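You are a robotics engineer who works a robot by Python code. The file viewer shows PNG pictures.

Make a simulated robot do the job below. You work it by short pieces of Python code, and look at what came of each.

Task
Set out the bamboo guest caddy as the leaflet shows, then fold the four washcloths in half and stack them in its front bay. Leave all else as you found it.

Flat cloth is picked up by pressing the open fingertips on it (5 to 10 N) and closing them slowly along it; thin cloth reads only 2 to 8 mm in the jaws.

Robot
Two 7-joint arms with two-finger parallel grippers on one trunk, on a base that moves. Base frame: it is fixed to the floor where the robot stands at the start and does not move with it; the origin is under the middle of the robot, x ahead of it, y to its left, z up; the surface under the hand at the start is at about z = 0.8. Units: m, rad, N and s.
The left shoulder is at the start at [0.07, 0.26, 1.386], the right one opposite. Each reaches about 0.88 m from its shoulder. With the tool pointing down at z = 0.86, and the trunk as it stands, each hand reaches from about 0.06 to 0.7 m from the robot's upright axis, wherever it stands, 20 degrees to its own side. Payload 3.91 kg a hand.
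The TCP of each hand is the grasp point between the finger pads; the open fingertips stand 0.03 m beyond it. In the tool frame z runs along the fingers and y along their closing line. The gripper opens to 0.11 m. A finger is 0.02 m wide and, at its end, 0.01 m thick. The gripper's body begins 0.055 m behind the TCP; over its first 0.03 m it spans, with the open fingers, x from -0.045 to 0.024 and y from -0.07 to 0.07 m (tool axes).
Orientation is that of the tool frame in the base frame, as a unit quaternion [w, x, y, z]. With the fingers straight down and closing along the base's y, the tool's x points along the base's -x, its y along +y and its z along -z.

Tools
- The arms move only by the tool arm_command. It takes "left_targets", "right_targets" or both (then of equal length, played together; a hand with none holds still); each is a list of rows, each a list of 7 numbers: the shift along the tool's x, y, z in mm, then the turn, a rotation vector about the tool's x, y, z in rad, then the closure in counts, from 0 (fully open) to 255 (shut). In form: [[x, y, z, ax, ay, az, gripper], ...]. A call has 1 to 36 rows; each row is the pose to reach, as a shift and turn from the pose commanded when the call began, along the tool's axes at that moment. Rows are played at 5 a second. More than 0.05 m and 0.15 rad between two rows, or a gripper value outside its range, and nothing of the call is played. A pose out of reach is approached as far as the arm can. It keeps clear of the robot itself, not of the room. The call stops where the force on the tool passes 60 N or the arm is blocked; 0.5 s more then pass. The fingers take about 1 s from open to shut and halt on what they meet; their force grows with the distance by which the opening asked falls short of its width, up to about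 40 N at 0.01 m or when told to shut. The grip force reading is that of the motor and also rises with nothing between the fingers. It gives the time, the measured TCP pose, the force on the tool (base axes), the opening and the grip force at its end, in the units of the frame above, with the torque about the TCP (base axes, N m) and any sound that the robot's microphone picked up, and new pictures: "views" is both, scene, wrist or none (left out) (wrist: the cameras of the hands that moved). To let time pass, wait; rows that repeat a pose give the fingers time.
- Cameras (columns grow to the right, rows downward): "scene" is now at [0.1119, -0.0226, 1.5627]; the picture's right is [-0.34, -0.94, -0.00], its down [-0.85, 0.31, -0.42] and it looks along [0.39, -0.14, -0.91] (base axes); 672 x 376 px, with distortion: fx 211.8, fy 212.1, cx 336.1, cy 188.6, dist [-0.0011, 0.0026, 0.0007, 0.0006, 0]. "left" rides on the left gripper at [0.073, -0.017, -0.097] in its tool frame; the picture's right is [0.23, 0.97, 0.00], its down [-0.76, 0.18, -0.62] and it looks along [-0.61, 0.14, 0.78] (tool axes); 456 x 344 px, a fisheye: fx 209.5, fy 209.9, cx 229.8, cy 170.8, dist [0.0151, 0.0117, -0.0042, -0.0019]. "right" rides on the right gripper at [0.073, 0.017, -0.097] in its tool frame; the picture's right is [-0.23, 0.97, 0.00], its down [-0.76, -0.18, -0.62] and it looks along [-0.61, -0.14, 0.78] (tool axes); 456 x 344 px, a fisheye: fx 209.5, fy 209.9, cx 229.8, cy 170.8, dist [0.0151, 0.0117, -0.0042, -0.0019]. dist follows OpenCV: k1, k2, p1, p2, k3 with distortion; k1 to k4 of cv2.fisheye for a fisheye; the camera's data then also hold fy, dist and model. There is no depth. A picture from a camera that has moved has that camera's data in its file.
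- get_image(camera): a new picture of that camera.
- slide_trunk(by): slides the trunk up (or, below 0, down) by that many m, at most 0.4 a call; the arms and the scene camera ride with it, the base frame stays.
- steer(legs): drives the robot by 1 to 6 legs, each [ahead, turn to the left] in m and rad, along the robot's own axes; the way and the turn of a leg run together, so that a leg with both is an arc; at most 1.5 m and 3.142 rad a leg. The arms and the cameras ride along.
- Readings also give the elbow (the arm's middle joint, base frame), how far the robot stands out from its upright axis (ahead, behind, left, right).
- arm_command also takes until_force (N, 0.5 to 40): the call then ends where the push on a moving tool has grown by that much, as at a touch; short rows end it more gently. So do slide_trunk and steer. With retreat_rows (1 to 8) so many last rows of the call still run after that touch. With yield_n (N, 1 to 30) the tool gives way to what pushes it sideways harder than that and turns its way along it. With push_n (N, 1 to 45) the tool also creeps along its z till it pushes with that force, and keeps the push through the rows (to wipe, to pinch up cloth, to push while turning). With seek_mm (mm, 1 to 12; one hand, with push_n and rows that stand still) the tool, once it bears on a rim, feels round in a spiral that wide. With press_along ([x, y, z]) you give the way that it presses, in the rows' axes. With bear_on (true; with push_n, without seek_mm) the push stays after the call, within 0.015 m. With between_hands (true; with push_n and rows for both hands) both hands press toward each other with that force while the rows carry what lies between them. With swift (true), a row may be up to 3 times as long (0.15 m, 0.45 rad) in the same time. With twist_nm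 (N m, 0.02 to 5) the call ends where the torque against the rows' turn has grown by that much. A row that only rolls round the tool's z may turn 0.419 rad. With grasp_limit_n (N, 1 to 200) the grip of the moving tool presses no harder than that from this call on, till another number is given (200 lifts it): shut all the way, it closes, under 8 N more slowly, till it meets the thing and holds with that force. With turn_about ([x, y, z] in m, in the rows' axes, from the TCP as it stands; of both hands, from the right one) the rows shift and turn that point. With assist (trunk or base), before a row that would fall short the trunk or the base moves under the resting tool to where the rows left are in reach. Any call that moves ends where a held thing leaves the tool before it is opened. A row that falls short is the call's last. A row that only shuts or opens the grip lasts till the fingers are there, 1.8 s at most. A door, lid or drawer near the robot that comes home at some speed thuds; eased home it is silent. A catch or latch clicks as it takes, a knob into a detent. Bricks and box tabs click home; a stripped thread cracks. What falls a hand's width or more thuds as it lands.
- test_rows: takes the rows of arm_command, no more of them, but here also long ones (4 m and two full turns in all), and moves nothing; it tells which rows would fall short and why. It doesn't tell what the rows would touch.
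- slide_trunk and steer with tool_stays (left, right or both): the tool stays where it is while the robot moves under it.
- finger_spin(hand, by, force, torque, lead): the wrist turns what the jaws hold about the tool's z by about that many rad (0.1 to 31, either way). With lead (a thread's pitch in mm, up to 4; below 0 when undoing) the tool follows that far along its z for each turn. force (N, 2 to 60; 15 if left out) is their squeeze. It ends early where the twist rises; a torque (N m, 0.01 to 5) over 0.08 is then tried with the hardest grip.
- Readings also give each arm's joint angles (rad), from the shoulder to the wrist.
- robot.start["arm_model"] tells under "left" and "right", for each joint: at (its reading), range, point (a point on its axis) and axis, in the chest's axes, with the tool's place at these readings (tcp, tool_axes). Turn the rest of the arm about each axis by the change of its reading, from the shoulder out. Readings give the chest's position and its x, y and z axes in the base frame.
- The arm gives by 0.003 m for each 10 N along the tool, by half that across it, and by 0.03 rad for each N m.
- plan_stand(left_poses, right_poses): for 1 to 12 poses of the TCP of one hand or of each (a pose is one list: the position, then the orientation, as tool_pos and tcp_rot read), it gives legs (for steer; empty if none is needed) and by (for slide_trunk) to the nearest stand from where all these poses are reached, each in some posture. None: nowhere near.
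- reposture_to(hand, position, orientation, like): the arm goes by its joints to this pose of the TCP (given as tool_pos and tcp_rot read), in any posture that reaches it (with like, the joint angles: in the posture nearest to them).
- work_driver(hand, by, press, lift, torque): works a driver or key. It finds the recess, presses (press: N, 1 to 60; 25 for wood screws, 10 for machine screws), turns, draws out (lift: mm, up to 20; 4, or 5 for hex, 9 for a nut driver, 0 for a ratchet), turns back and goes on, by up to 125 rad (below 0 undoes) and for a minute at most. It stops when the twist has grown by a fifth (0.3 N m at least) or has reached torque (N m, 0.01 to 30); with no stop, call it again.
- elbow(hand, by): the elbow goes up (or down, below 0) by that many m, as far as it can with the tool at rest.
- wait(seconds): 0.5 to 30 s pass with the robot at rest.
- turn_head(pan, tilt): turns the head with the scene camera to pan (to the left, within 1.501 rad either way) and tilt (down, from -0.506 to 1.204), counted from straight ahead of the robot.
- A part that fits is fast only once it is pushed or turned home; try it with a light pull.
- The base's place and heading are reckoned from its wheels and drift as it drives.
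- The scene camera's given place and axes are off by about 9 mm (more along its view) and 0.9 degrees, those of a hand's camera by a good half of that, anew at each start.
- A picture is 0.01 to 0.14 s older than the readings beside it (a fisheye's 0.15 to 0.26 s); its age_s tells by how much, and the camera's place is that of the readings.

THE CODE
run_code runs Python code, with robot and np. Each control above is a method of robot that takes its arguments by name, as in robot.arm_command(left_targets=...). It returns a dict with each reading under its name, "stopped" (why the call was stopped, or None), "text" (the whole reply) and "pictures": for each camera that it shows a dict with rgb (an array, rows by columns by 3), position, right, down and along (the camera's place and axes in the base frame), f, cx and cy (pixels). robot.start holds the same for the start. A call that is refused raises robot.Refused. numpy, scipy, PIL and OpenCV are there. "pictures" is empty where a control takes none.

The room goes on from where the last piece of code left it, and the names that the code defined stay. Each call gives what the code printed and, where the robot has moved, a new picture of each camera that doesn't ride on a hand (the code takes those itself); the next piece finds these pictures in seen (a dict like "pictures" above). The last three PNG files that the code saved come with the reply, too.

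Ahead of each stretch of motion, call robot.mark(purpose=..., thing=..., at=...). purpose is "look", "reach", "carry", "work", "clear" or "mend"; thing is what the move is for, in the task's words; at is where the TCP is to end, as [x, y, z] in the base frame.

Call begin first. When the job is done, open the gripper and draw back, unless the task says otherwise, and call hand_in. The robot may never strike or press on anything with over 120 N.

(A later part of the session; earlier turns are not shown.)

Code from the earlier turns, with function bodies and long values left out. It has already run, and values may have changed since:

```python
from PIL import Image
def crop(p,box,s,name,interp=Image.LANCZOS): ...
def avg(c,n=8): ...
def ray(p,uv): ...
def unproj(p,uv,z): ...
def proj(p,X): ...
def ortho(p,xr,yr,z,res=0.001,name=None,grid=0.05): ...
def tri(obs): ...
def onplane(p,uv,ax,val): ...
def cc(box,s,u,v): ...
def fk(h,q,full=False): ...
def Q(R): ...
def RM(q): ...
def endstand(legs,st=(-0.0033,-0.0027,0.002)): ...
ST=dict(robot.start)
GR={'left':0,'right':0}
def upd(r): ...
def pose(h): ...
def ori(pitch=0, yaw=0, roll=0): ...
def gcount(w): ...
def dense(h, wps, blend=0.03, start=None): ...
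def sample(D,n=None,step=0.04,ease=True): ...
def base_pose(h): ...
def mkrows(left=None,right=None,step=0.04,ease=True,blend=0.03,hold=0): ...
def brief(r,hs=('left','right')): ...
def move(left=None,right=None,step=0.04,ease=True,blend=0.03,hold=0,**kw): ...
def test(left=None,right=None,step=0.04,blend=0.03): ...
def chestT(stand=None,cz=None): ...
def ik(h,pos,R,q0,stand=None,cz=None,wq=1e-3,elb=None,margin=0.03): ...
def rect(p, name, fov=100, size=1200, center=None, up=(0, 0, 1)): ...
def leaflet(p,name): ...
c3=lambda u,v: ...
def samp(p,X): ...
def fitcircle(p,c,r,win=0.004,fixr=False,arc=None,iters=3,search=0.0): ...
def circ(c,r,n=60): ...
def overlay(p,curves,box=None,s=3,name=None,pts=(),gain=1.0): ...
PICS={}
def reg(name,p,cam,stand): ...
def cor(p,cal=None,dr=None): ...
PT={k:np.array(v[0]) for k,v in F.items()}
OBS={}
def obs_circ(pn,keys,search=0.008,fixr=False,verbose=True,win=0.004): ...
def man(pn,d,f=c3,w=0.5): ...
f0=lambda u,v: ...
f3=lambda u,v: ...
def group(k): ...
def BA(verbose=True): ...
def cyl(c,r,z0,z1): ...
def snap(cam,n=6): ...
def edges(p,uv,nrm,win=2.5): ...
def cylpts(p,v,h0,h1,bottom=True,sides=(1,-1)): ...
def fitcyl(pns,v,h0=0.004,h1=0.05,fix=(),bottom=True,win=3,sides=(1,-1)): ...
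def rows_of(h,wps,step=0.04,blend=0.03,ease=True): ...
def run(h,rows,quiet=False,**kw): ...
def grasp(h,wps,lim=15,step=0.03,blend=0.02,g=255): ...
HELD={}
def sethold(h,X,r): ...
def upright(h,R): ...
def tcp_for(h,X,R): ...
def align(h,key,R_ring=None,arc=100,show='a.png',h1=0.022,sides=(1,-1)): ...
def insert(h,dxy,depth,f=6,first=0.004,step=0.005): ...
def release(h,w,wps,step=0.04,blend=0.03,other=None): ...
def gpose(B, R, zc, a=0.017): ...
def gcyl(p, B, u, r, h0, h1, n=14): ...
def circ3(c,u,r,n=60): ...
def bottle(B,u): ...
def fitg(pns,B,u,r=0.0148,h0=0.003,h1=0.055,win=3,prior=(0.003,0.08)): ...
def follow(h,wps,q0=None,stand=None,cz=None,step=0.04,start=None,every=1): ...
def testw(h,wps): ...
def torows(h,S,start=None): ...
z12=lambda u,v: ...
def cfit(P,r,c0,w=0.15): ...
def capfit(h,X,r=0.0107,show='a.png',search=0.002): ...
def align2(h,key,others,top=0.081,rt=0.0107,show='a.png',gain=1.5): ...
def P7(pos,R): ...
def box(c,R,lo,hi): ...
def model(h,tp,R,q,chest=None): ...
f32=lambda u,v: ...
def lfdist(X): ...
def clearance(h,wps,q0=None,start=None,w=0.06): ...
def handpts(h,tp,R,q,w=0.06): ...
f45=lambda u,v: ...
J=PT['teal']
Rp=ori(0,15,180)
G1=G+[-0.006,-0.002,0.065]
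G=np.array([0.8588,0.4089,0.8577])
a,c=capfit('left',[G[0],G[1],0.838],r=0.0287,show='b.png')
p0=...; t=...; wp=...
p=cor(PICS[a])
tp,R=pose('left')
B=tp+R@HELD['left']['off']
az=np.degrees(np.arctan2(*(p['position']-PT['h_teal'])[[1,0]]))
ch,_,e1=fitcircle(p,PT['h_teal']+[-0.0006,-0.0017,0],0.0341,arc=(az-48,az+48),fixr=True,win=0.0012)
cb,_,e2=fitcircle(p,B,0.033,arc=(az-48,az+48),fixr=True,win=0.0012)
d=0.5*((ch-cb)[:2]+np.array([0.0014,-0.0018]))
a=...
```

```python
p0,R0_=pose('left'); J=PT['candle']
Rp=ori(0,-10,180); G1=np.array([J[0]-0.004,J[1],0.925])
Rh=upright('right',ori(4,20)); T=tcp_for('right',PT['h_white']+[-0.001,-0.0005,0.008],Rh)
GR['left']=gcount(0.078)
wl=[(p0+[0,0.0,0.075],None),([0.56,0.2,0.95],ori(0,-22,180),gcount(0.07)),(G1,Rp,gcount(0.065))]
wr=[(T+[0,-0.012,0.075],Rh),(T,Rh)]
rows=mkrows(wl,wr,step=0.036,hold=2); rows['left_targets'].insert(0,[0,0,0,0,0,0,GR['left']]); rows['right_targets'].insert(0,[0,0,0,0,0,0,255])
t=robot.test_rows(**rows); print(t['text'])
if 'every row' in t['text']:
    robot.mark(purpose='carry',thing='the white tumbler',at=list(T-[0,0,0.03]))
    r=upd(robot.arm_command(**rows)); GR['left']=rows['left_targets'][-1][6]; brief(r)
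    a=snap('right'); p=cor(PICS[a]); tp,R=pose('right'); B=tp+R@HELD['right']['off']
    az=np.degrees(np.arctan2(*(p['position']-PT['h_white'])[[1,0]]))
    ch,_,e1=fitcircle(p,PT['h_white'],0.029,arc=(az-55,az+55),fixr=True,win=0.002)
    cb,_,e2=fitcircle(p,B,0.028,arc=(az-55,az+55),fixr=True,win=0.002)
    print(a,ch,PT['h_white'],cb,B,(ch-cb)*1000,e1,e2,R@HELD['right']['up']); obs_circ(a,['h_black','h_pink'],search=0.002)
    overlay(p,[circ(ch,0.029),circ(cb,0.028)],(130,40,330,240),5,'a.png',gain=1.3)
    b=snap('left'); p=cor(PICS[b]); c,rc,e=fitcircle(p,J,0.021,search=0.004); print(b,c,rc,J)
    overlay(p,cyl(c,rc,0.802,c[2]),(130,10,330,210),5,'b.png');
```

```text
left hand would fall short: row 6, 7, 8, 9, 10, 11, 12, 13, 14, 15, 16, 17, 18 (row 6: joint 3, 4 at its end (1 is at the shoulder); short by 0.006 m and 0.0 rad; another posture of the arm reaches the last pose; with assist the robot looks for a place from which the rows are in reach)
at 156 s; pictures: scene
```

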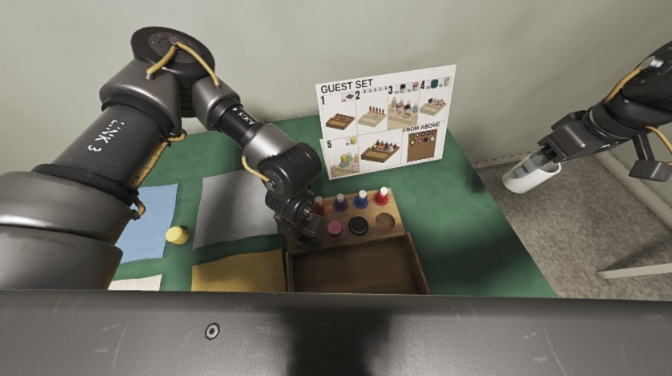

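```python
GR['left']=gcount(0.078)
wl=[(p0+[0,0.0,0.075],None),([0.63,0.16,0.945],ori(0,-22,180),gcount(0.07)),([0.63,0.30,0.935],ori(0,-15,180),gcount(0.065)),(G1,Rp,gcount(0.065))]
rows=mkrows(wl,wr,step=0.036,hold=2,blend=0.04); rows['left_targets'].insert(0,[0,0,0,0,0,0,GR['left']]); rows['right_targets'].insert(0,[0,0,0,0,0,0,255])
t=robot.test_rows(**rows); print(t['text'])
if 'every row' in t['text']:
    robot.mark(purpose='carry',thing='the white tumbler',at=list(T-[0,0,0.03]))
    r=upd(robot.arm_command(**rows)); GR['left']=rows['left_targets'][-1][6]; brief(r)
    a=snap('right'); p=cor(PICS[a]); tp,R=pose('right'); B=tp+R@HELD['right']['off']
    az=np.degrees(np.arctan2(*(p['position']-PT['h_white'])[[1,0]]))
    ch,_,e1=fitcircle(p,PT['h_white'],0.029,arc=(az-55,az+55),fixr=True,win=0.002)
    cb,_,e2=fitcircle(p,B,0.028,arc=(az-55,az+55),fixr=True,win=0.002)
    print(a,ch,PT['h_white'],cb,B,(ch-cb)*1000,e1,e2,R@HELD['right']['up']); obs_circ(a,['h_black','h_pink'],search=0.002)
    overlay(p,[circ(ch,0.029),circ(cb,0.028)],(130,40,330,240),5,'a.png',gain=1.3)
    b=snap('left'); p=cor(PICS[b]); c,rc,e=fitcircle(p,J,0.021,search=0.004); print(b,c,rc,J)
    overlay(p,cyl(c,rc,0.802,c[2]),(130,10,330,210),5,'b.png');
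```

```text
every row is in reach
t 160.3 stopped: None | base [0.1952, 0.001, -0.229] chest z 1.2417
  left [0.5945, 0.3874, 0.9253] [0.001, 0.996, -0.086, 0.001] F [0.0, -0.1, 0.1] M [0.01, 0.01, 0.01] w 0.065 g 0.1 elb [0.48, 0.583, 1.249] q [1.92, 1.447, -2.194, 2.337, -1.339, -0.161, -0.654]
  right [0.5062, -0.2182, 0.9151] [0.034, -0.172, 0.985, 0.004] F [0.1, 0.1, -1.3] M [-0.01, 0.01, 0.0] w 0.0554 g 23.9 elb [0.552, -0.397, 1.327] q [1.852, 0.182, -2.274, 2.375, -0.899, -0.302, 3.005]
  ! left joints allow a turn about the tool's z of: [2.269, -3.665]
  ! right joints allow a turn about the tool's z of: [0.0, -5.934]
R58 [ 0.51032315 -0.21786195  0.83260035] [ 0.50844267 -0.21820339  0.83260035] [ 0.50683484 -0.21821492  0.84059929] [ 0.50758696 -0.21858803  0.84059929] [ 3.48830414  0.35297369 -7.99893591] 4.6143270531636815e-05 4.319189029645235e-05 [9.84219635e-04 2.28104168e-03 9.99996914e-01]
R58 h_black [ 0.8 -1.   0. ] 30.5 0.16
R58 h_pink [ 0.2 -1.1  0. ] 30.3 0.14
L59 [0.60075216 0.38895339 0.84248175] 0.021647767608517346 [0.59912277 0.38734072 0.84248175]
at 160 s; pictures: scene, a.png, b.png
```

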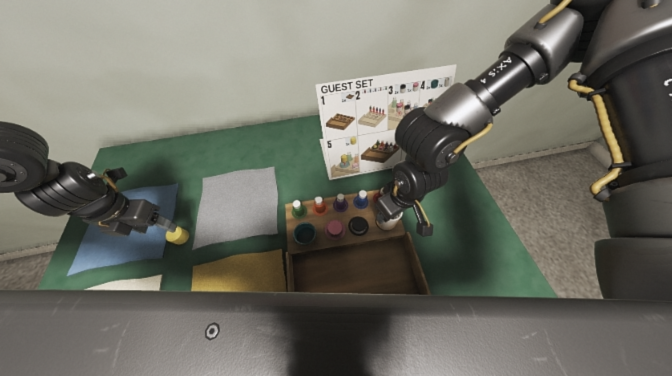

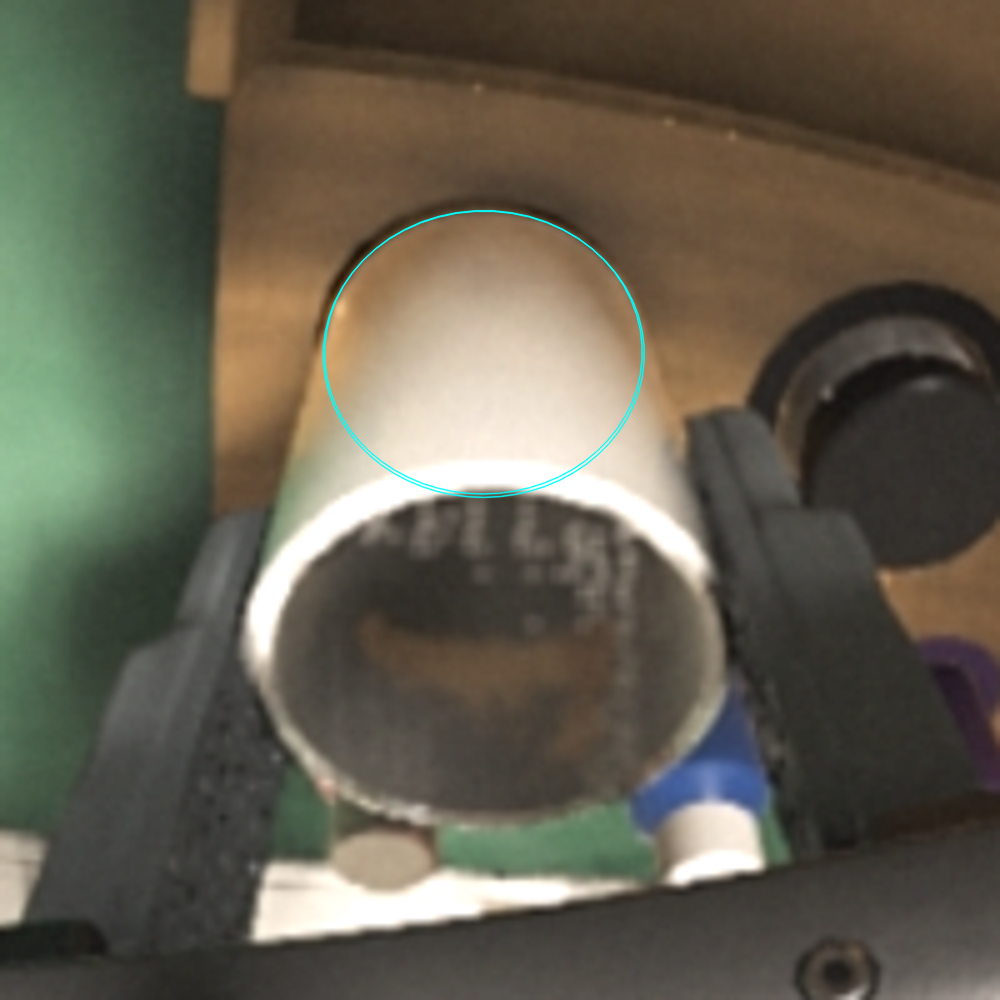

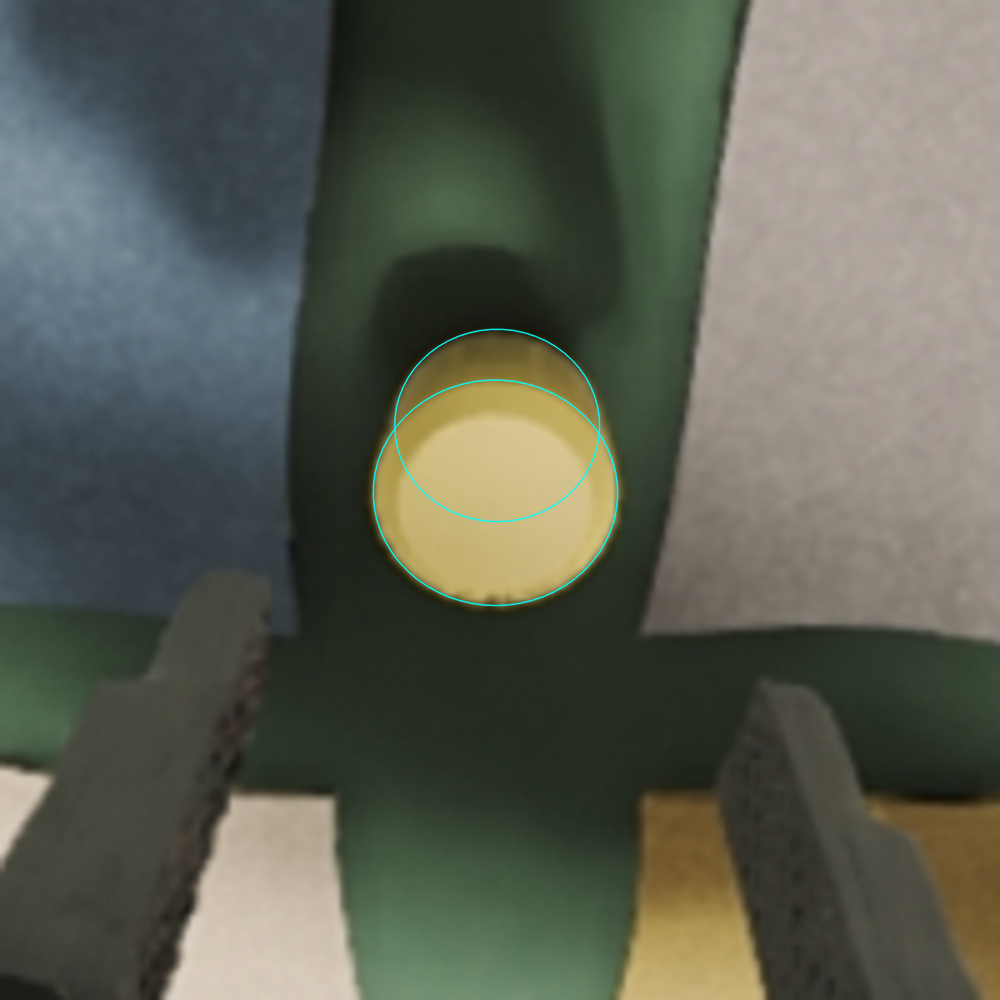

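```python
p=cor(PICS[a]); z5=lambda u,v:cc((130,40),5,u,v)
hp=unproj(p,np.array([z5(*x) for x in [(318,325),(345,262),(400,218),(480,199),(555,211)]]),PT['h_white'][2])
print(np.linalg.norm(hp[:,:2]-[0.509,-0.2192],axis=1), cfit(hp,0.029,np.array([0.509,-0.2192]),0.05))
r=insert('right',(0.0017,-0.0010),0.037,f=5,first=0.002)
a=snap('right'); overlay(cor(PICS[a]),[],(130,50,330,260),5,'a.png',gain=1.2);
```

```text
[0.02923482 0.02939985 0.02940003 0.02964393 0.03057136] [ 0.50800623 -0.21898388]
t 162.6 stopped: stopped in row 8 (right hand): the force on the tool changed by as much as was asked; the commanded pose now lies on the row's line, as far along as the tool got | base [0.1952, 0.001, -0.229] chest z 1.2409
  right [0.5078, -0.2187, 0.884] [0.034, -0.172, 0.985, 0.004] F [0.0, -0.3, 1.2] M [-0.03, 0.02, 0.0] w 0.0554 g 23.6 elb [0.555, -0.412, 1.276] q [1.716, 0.222, -2.22, 2.318, -0.993, -0.358, 2.957]
  ! right joints allow a turn about the tool's z of: [0.0, -5.934]
  ! stopped in row 8 (right hand): the force on the tool changed by as much as was asked; the commanded pose now lies on the row's line, as far along as the tool got
bottom now [ 0.5092 -0.2191  0.8095]
at 163 s; pictures: scene, a.png
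```

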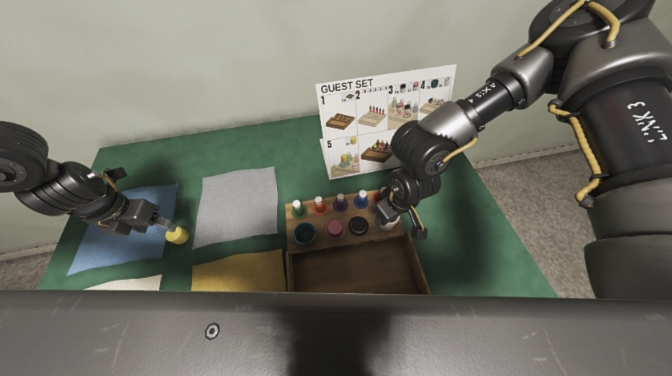

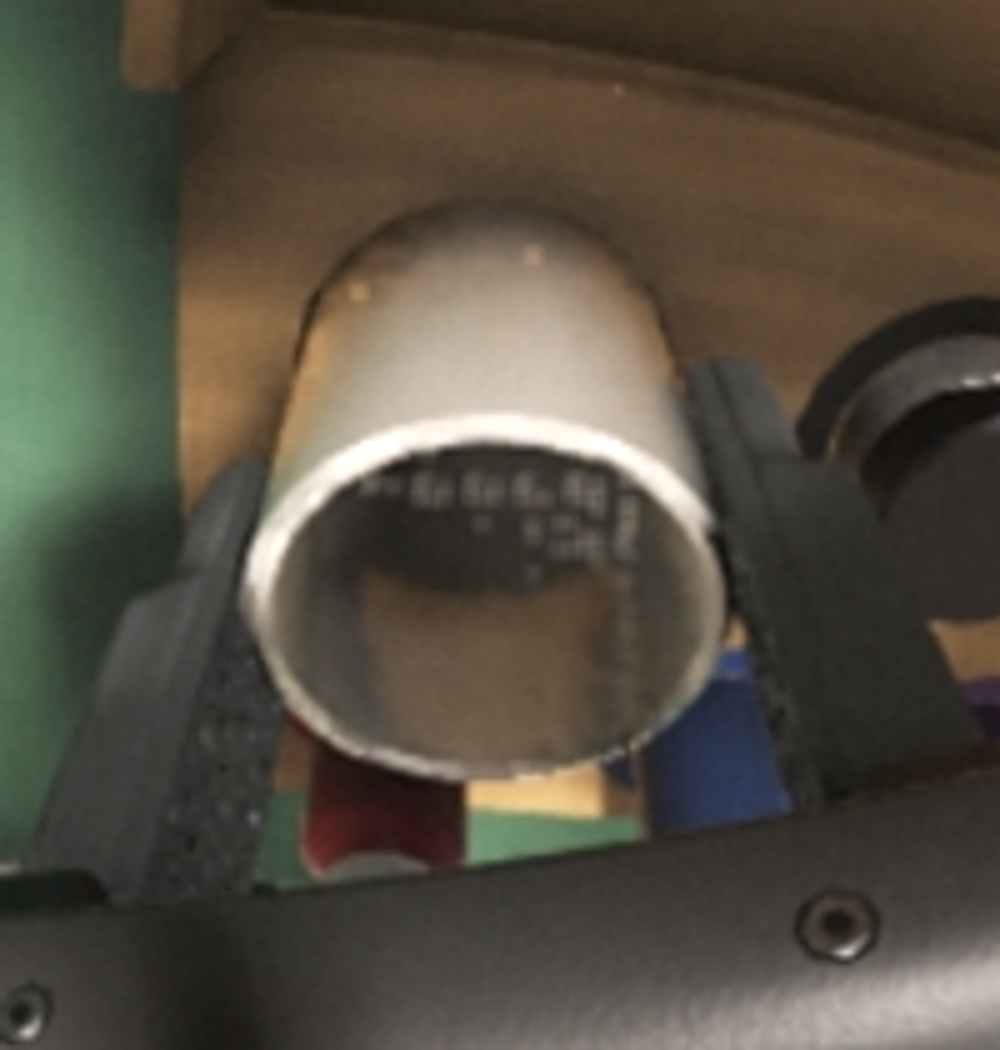

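```python
p0,R0_=pose('right')
robot.mark(purpose='clear',thing='the white tumbler',at=[0.52,-0.30,1.0])
r=release('right',0.068,[(p0+[0,0,0.075],ori(4,28)),([0.52,-0.32,1.0],ori(4,35))])
J=np.array([0.6007,0.389,0.8425])
def zoomat(pn,X,curves,name,w=25,gain=1.0):
    p=cor(PICS[pn]); u=proj(p,X).astype(int); return overlay(p,curves,(u[0]-w,u[1]-w,u[0]+w,u[1]+w),300/w,name,gain=gain)
cv=cyl(J,0.0215,0.802,0.840)+[circ([J[0],J[1],0.845],0.0175)]
ims=[zoomat(pn,J-[0,0,0.02],c_,None,w) for c_ in (cv,[]) for pn,w in [('L1',25),('R14',25),('L59',40)]]
Image.fromarray(np.vstack([np.hstack(ims[:3]),np.hstack(ims[3:])])).save('a.png')
C=np.array([0.8588,0.4079,0.838])
overlay(cor(PICS['L55']),[circ([C[0],C[1],z],0.0287) for z in (0.838,0.805,0.809)],(160,85,300,215),7,'b.png',gain=3.0);
```

```text
t 164.9 stopped: None | base [0.1952, 0.001, -0.229] chest z 1.242
  right [0.5198, -0.3212, 1.0001] [0.034, -0.301, 0.953, 0.012] F [-0.1, 0.1, 0.0] M [-0.01, -0.01, -0.01] w 0.0684 g 0.1 elb [0.445, -0.533, 1.372] q [2.042, 0.632, -2.166, 2.41, -1.044, -0.012, 2.405]
  ! right joints allow a turn about the tool's z of: [0.524, -5.411]
at 165 s; pictures: scene, a.png, b.png
```

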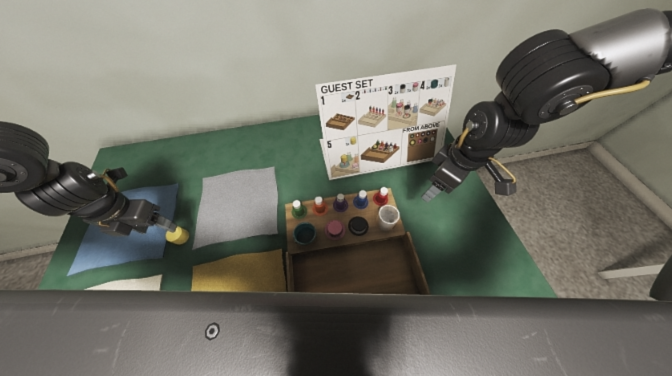

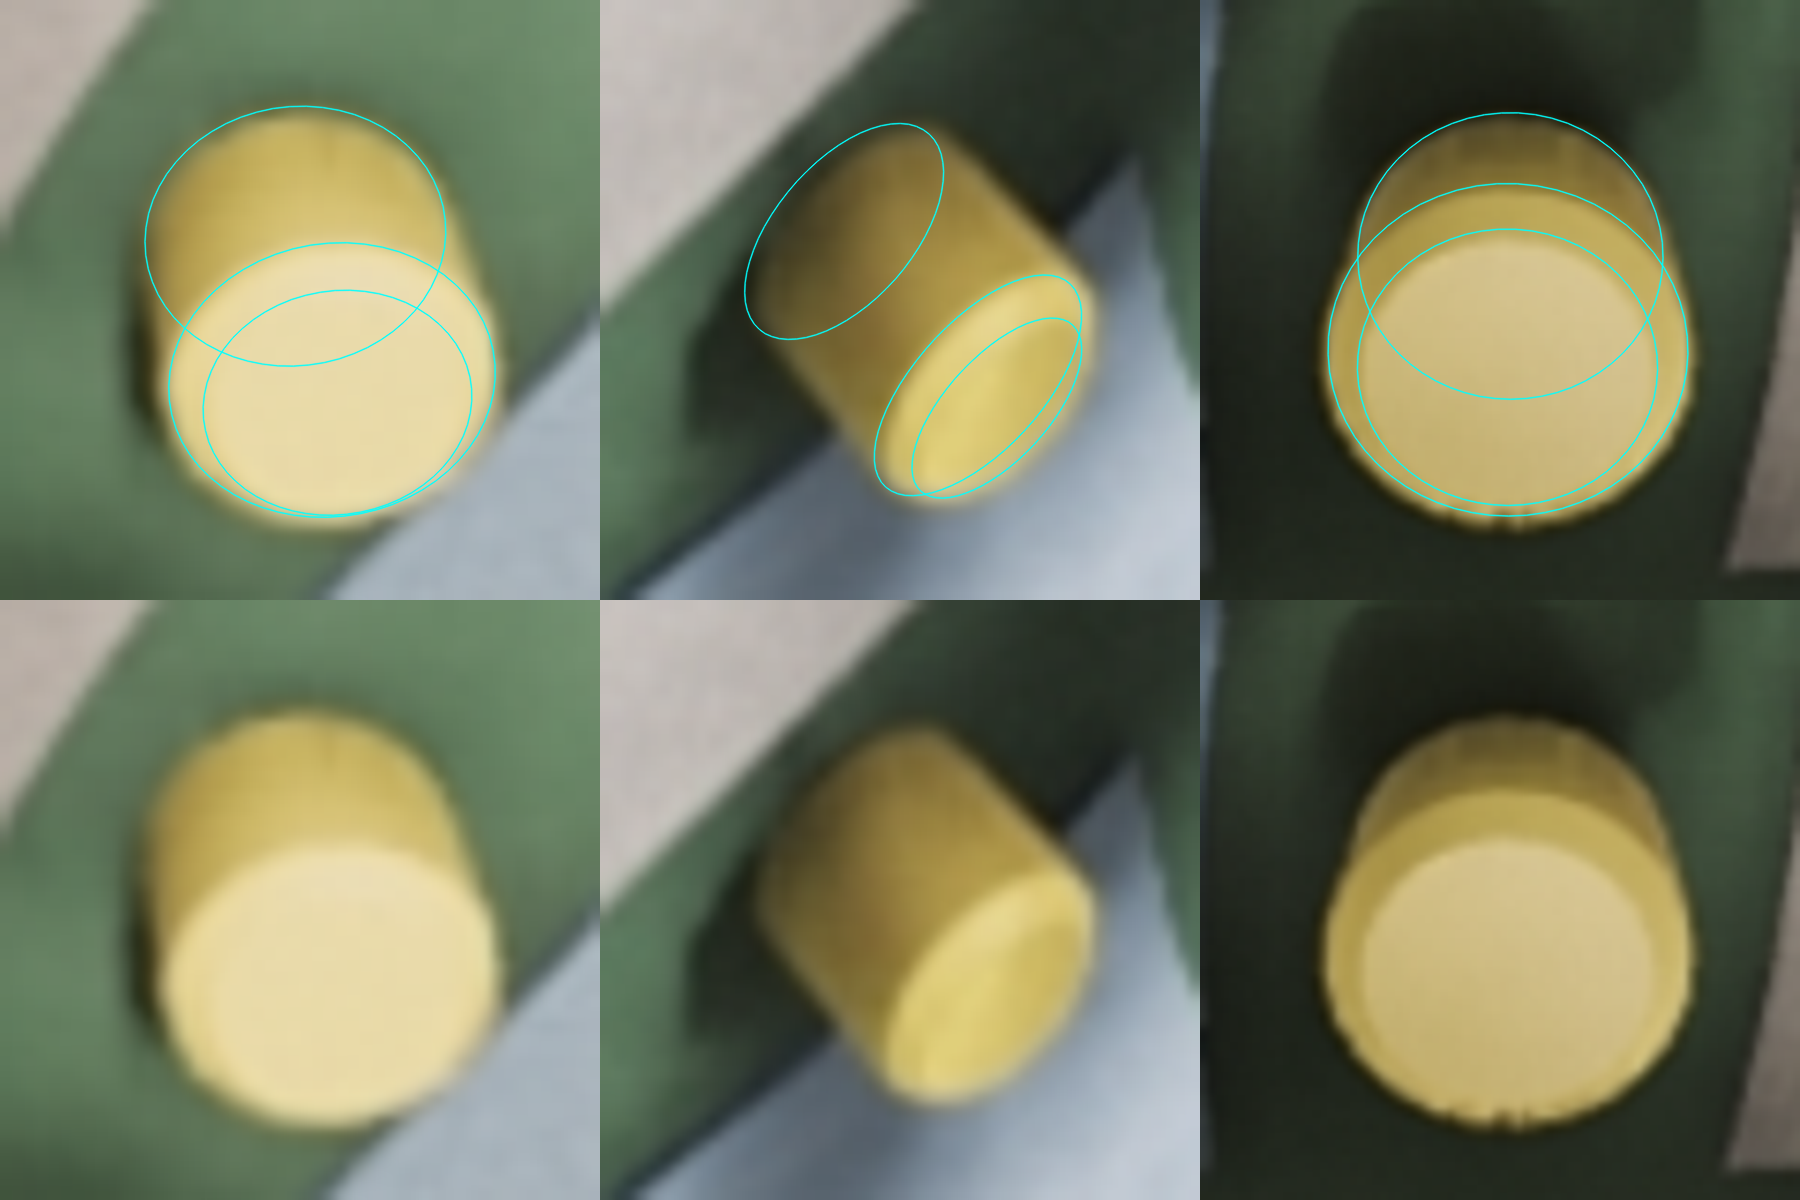

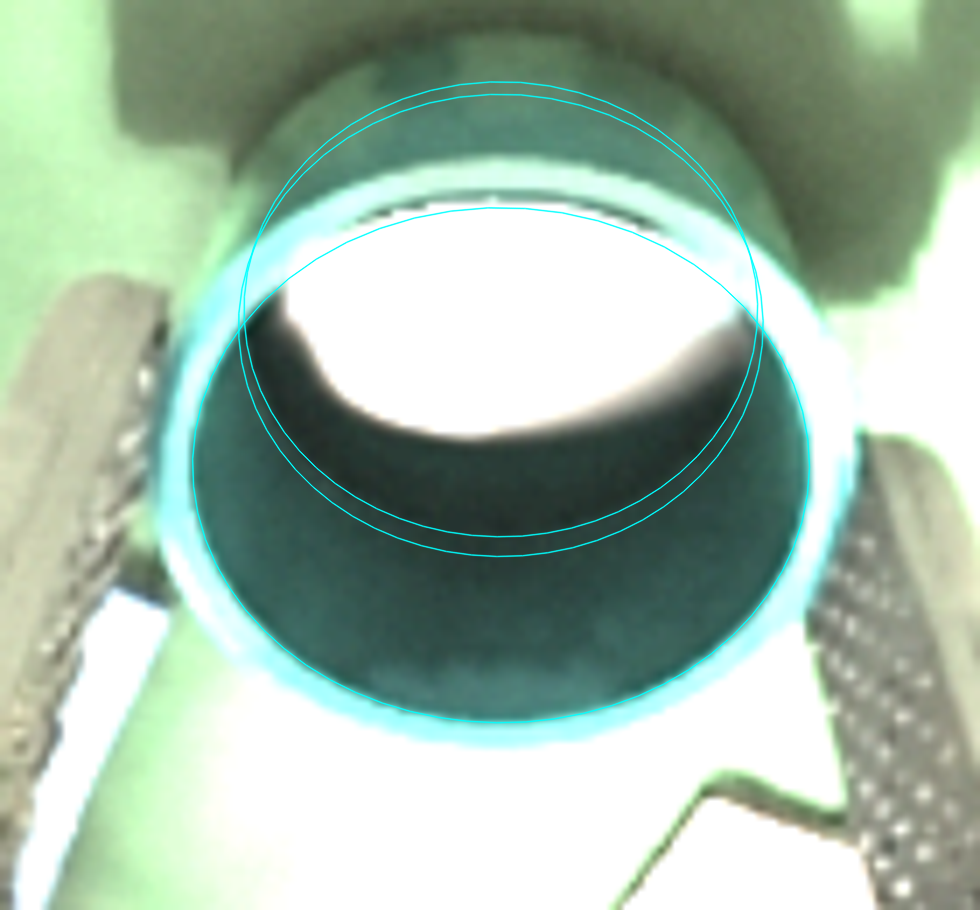

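```python
G=np.array([0.6005,0.389,0.8637])
robot.mark(purpose='reach',thing='the yellow candle',at=list(G))
r=grasp('left',[(G+[0,0,0.03],Rp,gcount(0.062)),(G,Rp,gcount(0.057))],lim=20)
a,c=capfit('left',[G[0],G[1],0.841],r=0.0215,show='b.png')
if 0.04<ST['left_width']<0.046:
    sethold('left',[c[0],c[1],0.802],0.0215); p0,_=pose('left')
    Rh=upright('left',ori(0,-35,180)); T=tcp_for('left',[0.519,0.020,0.852],Rh)
    wp=[(p0+[0.003,-0.003,0.06],None),([0.615,0.27,0.935],ori(0,-16,180)),([0.575,0.12,0.935],ori(0,-27,180)),(T+[0.0,0.006,0.025],Rh),(T,Rh)]
    t=test(left=wp,step=0.03)
    if 'every row' in t['text']:
        robot.mark(purpose='carry',thing='the yellow candle',at=list(T-[0,0,0.037]))
        r=move(left=wp,blend=0.035,step=0.03,hold=2)
        if not r['stopped']:
            a=align2('left','h_teal',['h_pink'],top=0.039,rt=0.0215,gain=1.8); print(T-pose('left')[0])
```

```text
t 167.2 stopped: None | base [0.1952, 0.001, -0.229] chest z 1.2416
  left [0.6011, 0.3889, 0.8636] [0.0, 0.996, -0.086, -0.001] F [-0.4, -0.4, 0.1] M [-0.02, 0.03, 0.0] w 0.0424 g 18.9 elb [0.5, 0.573, 1.231] q [1.642, 1.388, -2.157, 2.201, -1.134, -0.283, -0.768]
  ! left joints allow a turn about the tool's z of: [2.094, -3.665]
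L61 cap [0.601  0.3882 0.841 ] 0.0222 0.17
in tool [ 0.1  0.7 61.6] [-0.002  0.    -1.   ]
17 rows: every row is in reach
t 171.1 stopped: None | base [0.1952, 0.001, -0.229] chest z 1.2419
  left [0.5176, 0.0206, 0.9133] [0.0, 0.954, -0.301, -0.001] F [0.2, 0.1, -1.0] M [-0.01, 0.04, 0.0] w 0.0424 g 18.6 elb [0.692, 0.151, 1.265] q [1.665, 0.073, -1.99, 2.382, -1.211, -0.225, 0.295]
  ! left joints allow a turn about the tool's z of: [3.316, -2.618]
h_pink [-0.3 -0.9  0. ] 30.3 0.1
L62 top-pred [0.1 0.5 0. ] 22.0 u [0. 0. 1.] foot model [0.5172 0.02   0.8517] | hole-model [1.9 0.5] hole-top [1.8 0. ]
[1.82040783e-03 1.94545685e-06 3.00000000e-04]
at 171 s; pictures: scene, b.png, a.png
```

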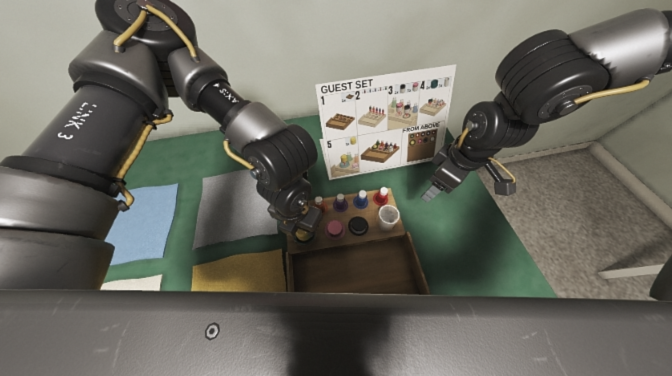

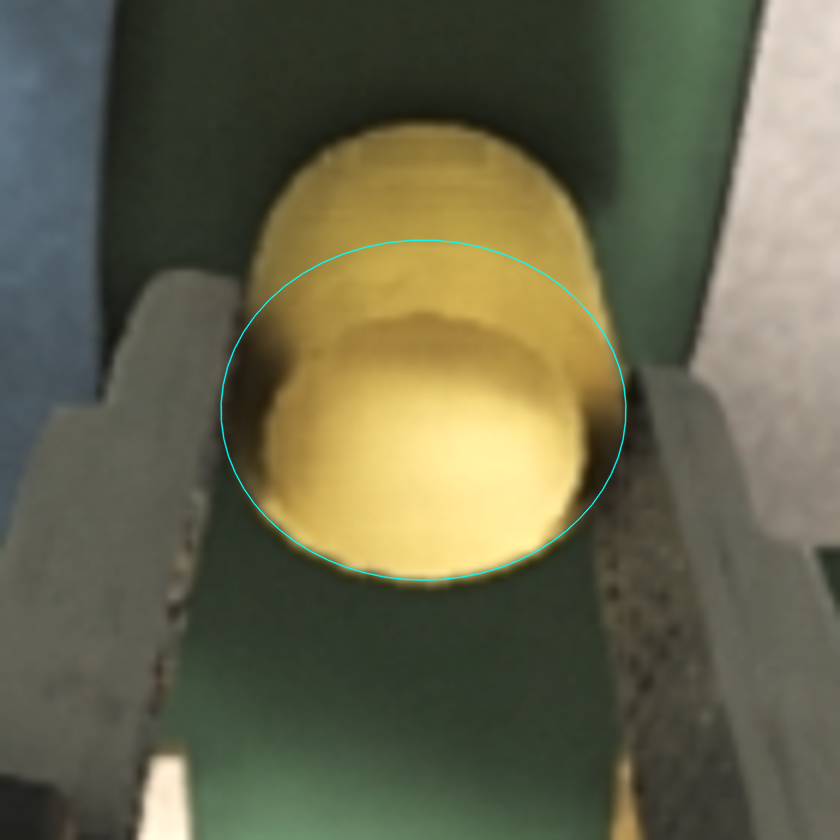

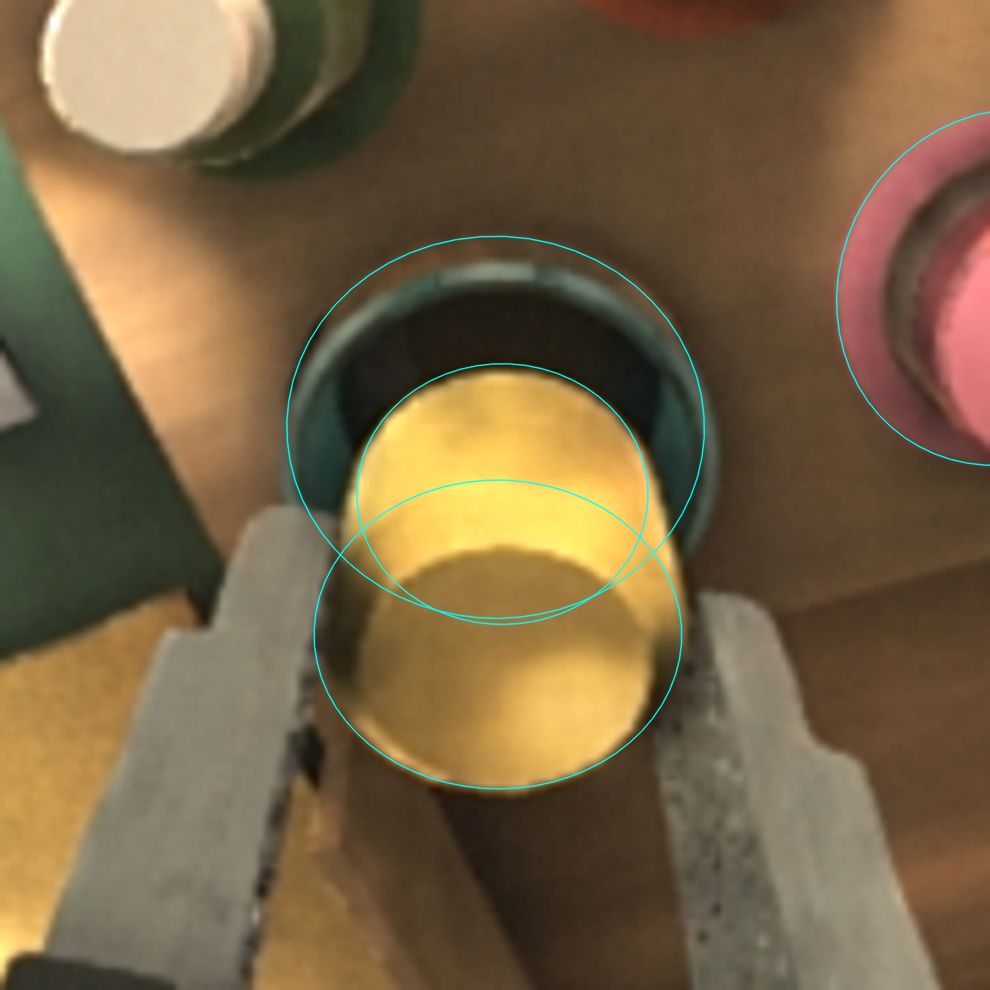

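```python
r=insert('left',(0.0018,0.0),0.040,f=3,first=0.004)
a=snap('left'); overlay(cor(PICS[a]),[],(130,50,330,260),5,'a.png',gain=1.3);
```

```text
t 173.6 stopped: stopped in row 9 (left hand): the force on the tool changed by as much as was asked; the commanded pose now lies on the row's line, as far along as the tool got | base [0.1952, 0.001, -0.229] chest z 1.2419
  left [0.5199, 0.0204, 0.876] [0.0, 0.954, -0.301, -0.001] F [0.0, 0.7, 0.7] M [0.0, 0.02, 0.0] w 0.0424 g 19.0 elb [0.693, 0.153, 1.227] q [1.569, 0.079, -2.042, 2.306, -1.21, -0.309, 0.218]
  ! left joints allow a turn about the tool's z of: [3.142, -2.793]
  ! stopped in row 9 (left hand): the force on the tool changed by as much as was asked; the commanded pose now lies on the row's line, as far along as the tool got
bottom now [0.5195 0.0198 0.8144]
at 174 s; pictures: scene, a.png
```

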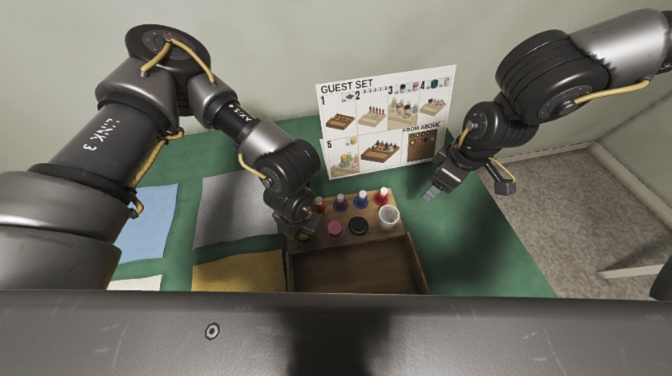

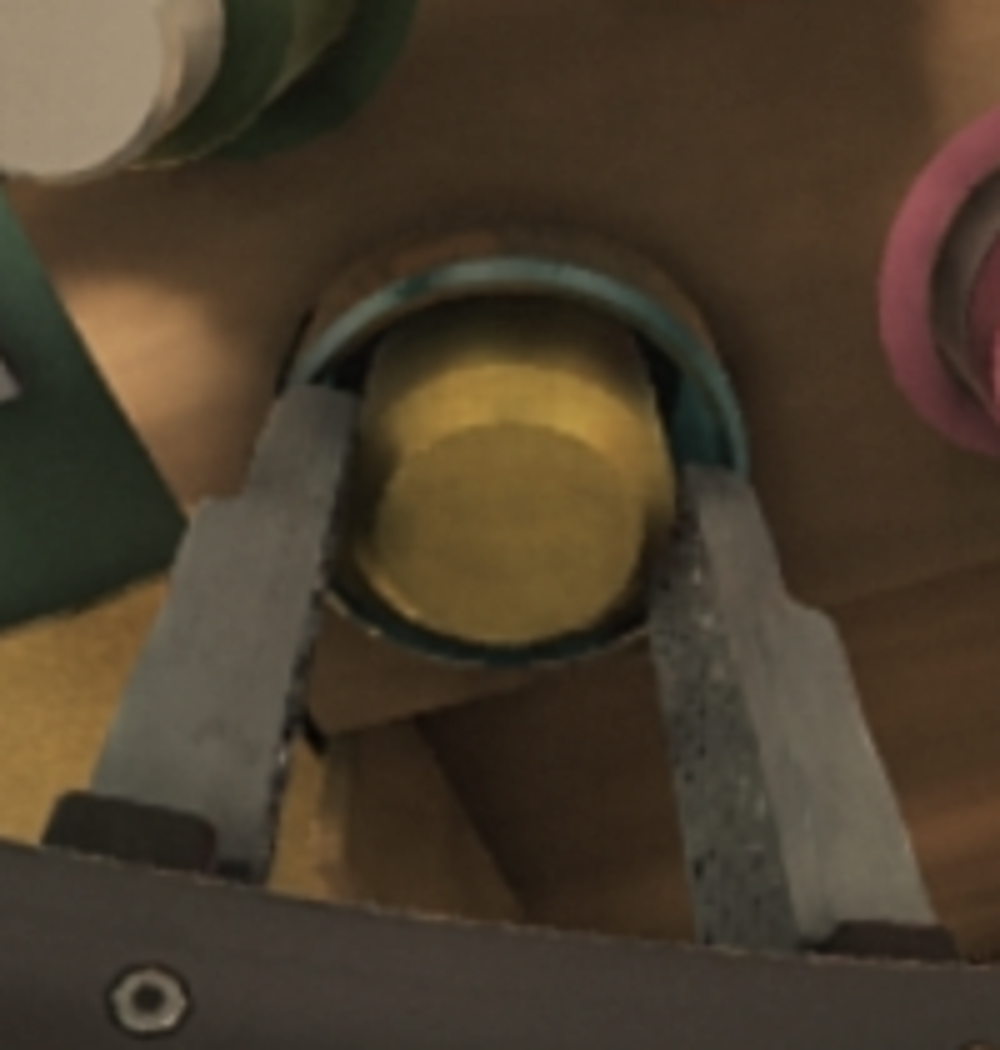

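```python
p0,R0_=pose('left')
robot.mark(purpose='clear',thing='the yellow candle',at=[0.64,0.2,0.99])
r=release('left',0.054,[(p0+[0,0,0.06],None),([0.62,0.15,0.97],ori(0,5,180),gcount(0.045)),([0.66,0.28,0.98],ori(0,45,180),gcount(0.045))])
BA(False)
# bay corners from several views
def T3(name,obs): 
    X,e=tri([(cor(PICS[n]),uv) for n,uv in obs]); print(name,X.round(4),[x.tolist() for x in e]); return X
crop(PICS['S3'],(305,195,425,270),11,'a.png'); crop(PICS['L48'],(300,20,456,250),5,'b.png'); crop(PICS['L0'],(0,0,300,220),4.5,'c.png')
```

```text
t 177.3 stopped: None | base [0.1952, 0.001, -0.229] chest z 1.2418
  left [0.66, 0.2804, 0.9802] [0.003, 0.924, 0.383, 0.0] F [0.3, -0.2, -0.4] M [0.01, 0.04, 0.0] w 0.0445 g 0.1 elb [0.592, 0.498, 1.306] q [1.951, 1.051, -2.086, 2.285, -1.309, 0.023, 0.634]
  ! left joints allow a turn about the tool's z of: [3.491, -2.269]
scene [ 4.9 -4.9 -3. ] [-0.36 -0.76 -0.56]
left [ 0.3 -4.6  3.1] [-0.14 -0.3  -0.04]
right [0.9 1.2 0.4] [0.18 0.29 0.21]
drift {0: [-3.9, -0.6, -0.2], 1: [0.1, -0.2, 2.3], 2: [0.2, -1.6, -0.7]} z [0.8065 0.8331]
L1 rms 0.75 [('orange', np.float64(1.6)), ('purple', np.float64(1.1)), ('blue', np.float64(1.5)), ('green', np.float64(1.6)), ('pink', np.float64(1.0))]
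L0 rms 0.56 [('wht_FR', np.float64(1.2))]
R2 rms 1.44 [('lf_TR', np.float64(2.8))]
L2 rms 0.69 [('lf_back', np.float64(1.5))]
L27 rms 0.73 [('lf_back', np.float64(1.3))]
R34 rms 0.73 [('white', np.float64(1.0)), ('lf_back', np.float64(1.0))]
R41 rms 0.73 [('black', np.float64(1.0)), ('lf_BL', np.float64(1.0))]
at 177 s; pictures: scene, a.png, b.png, c.png
```

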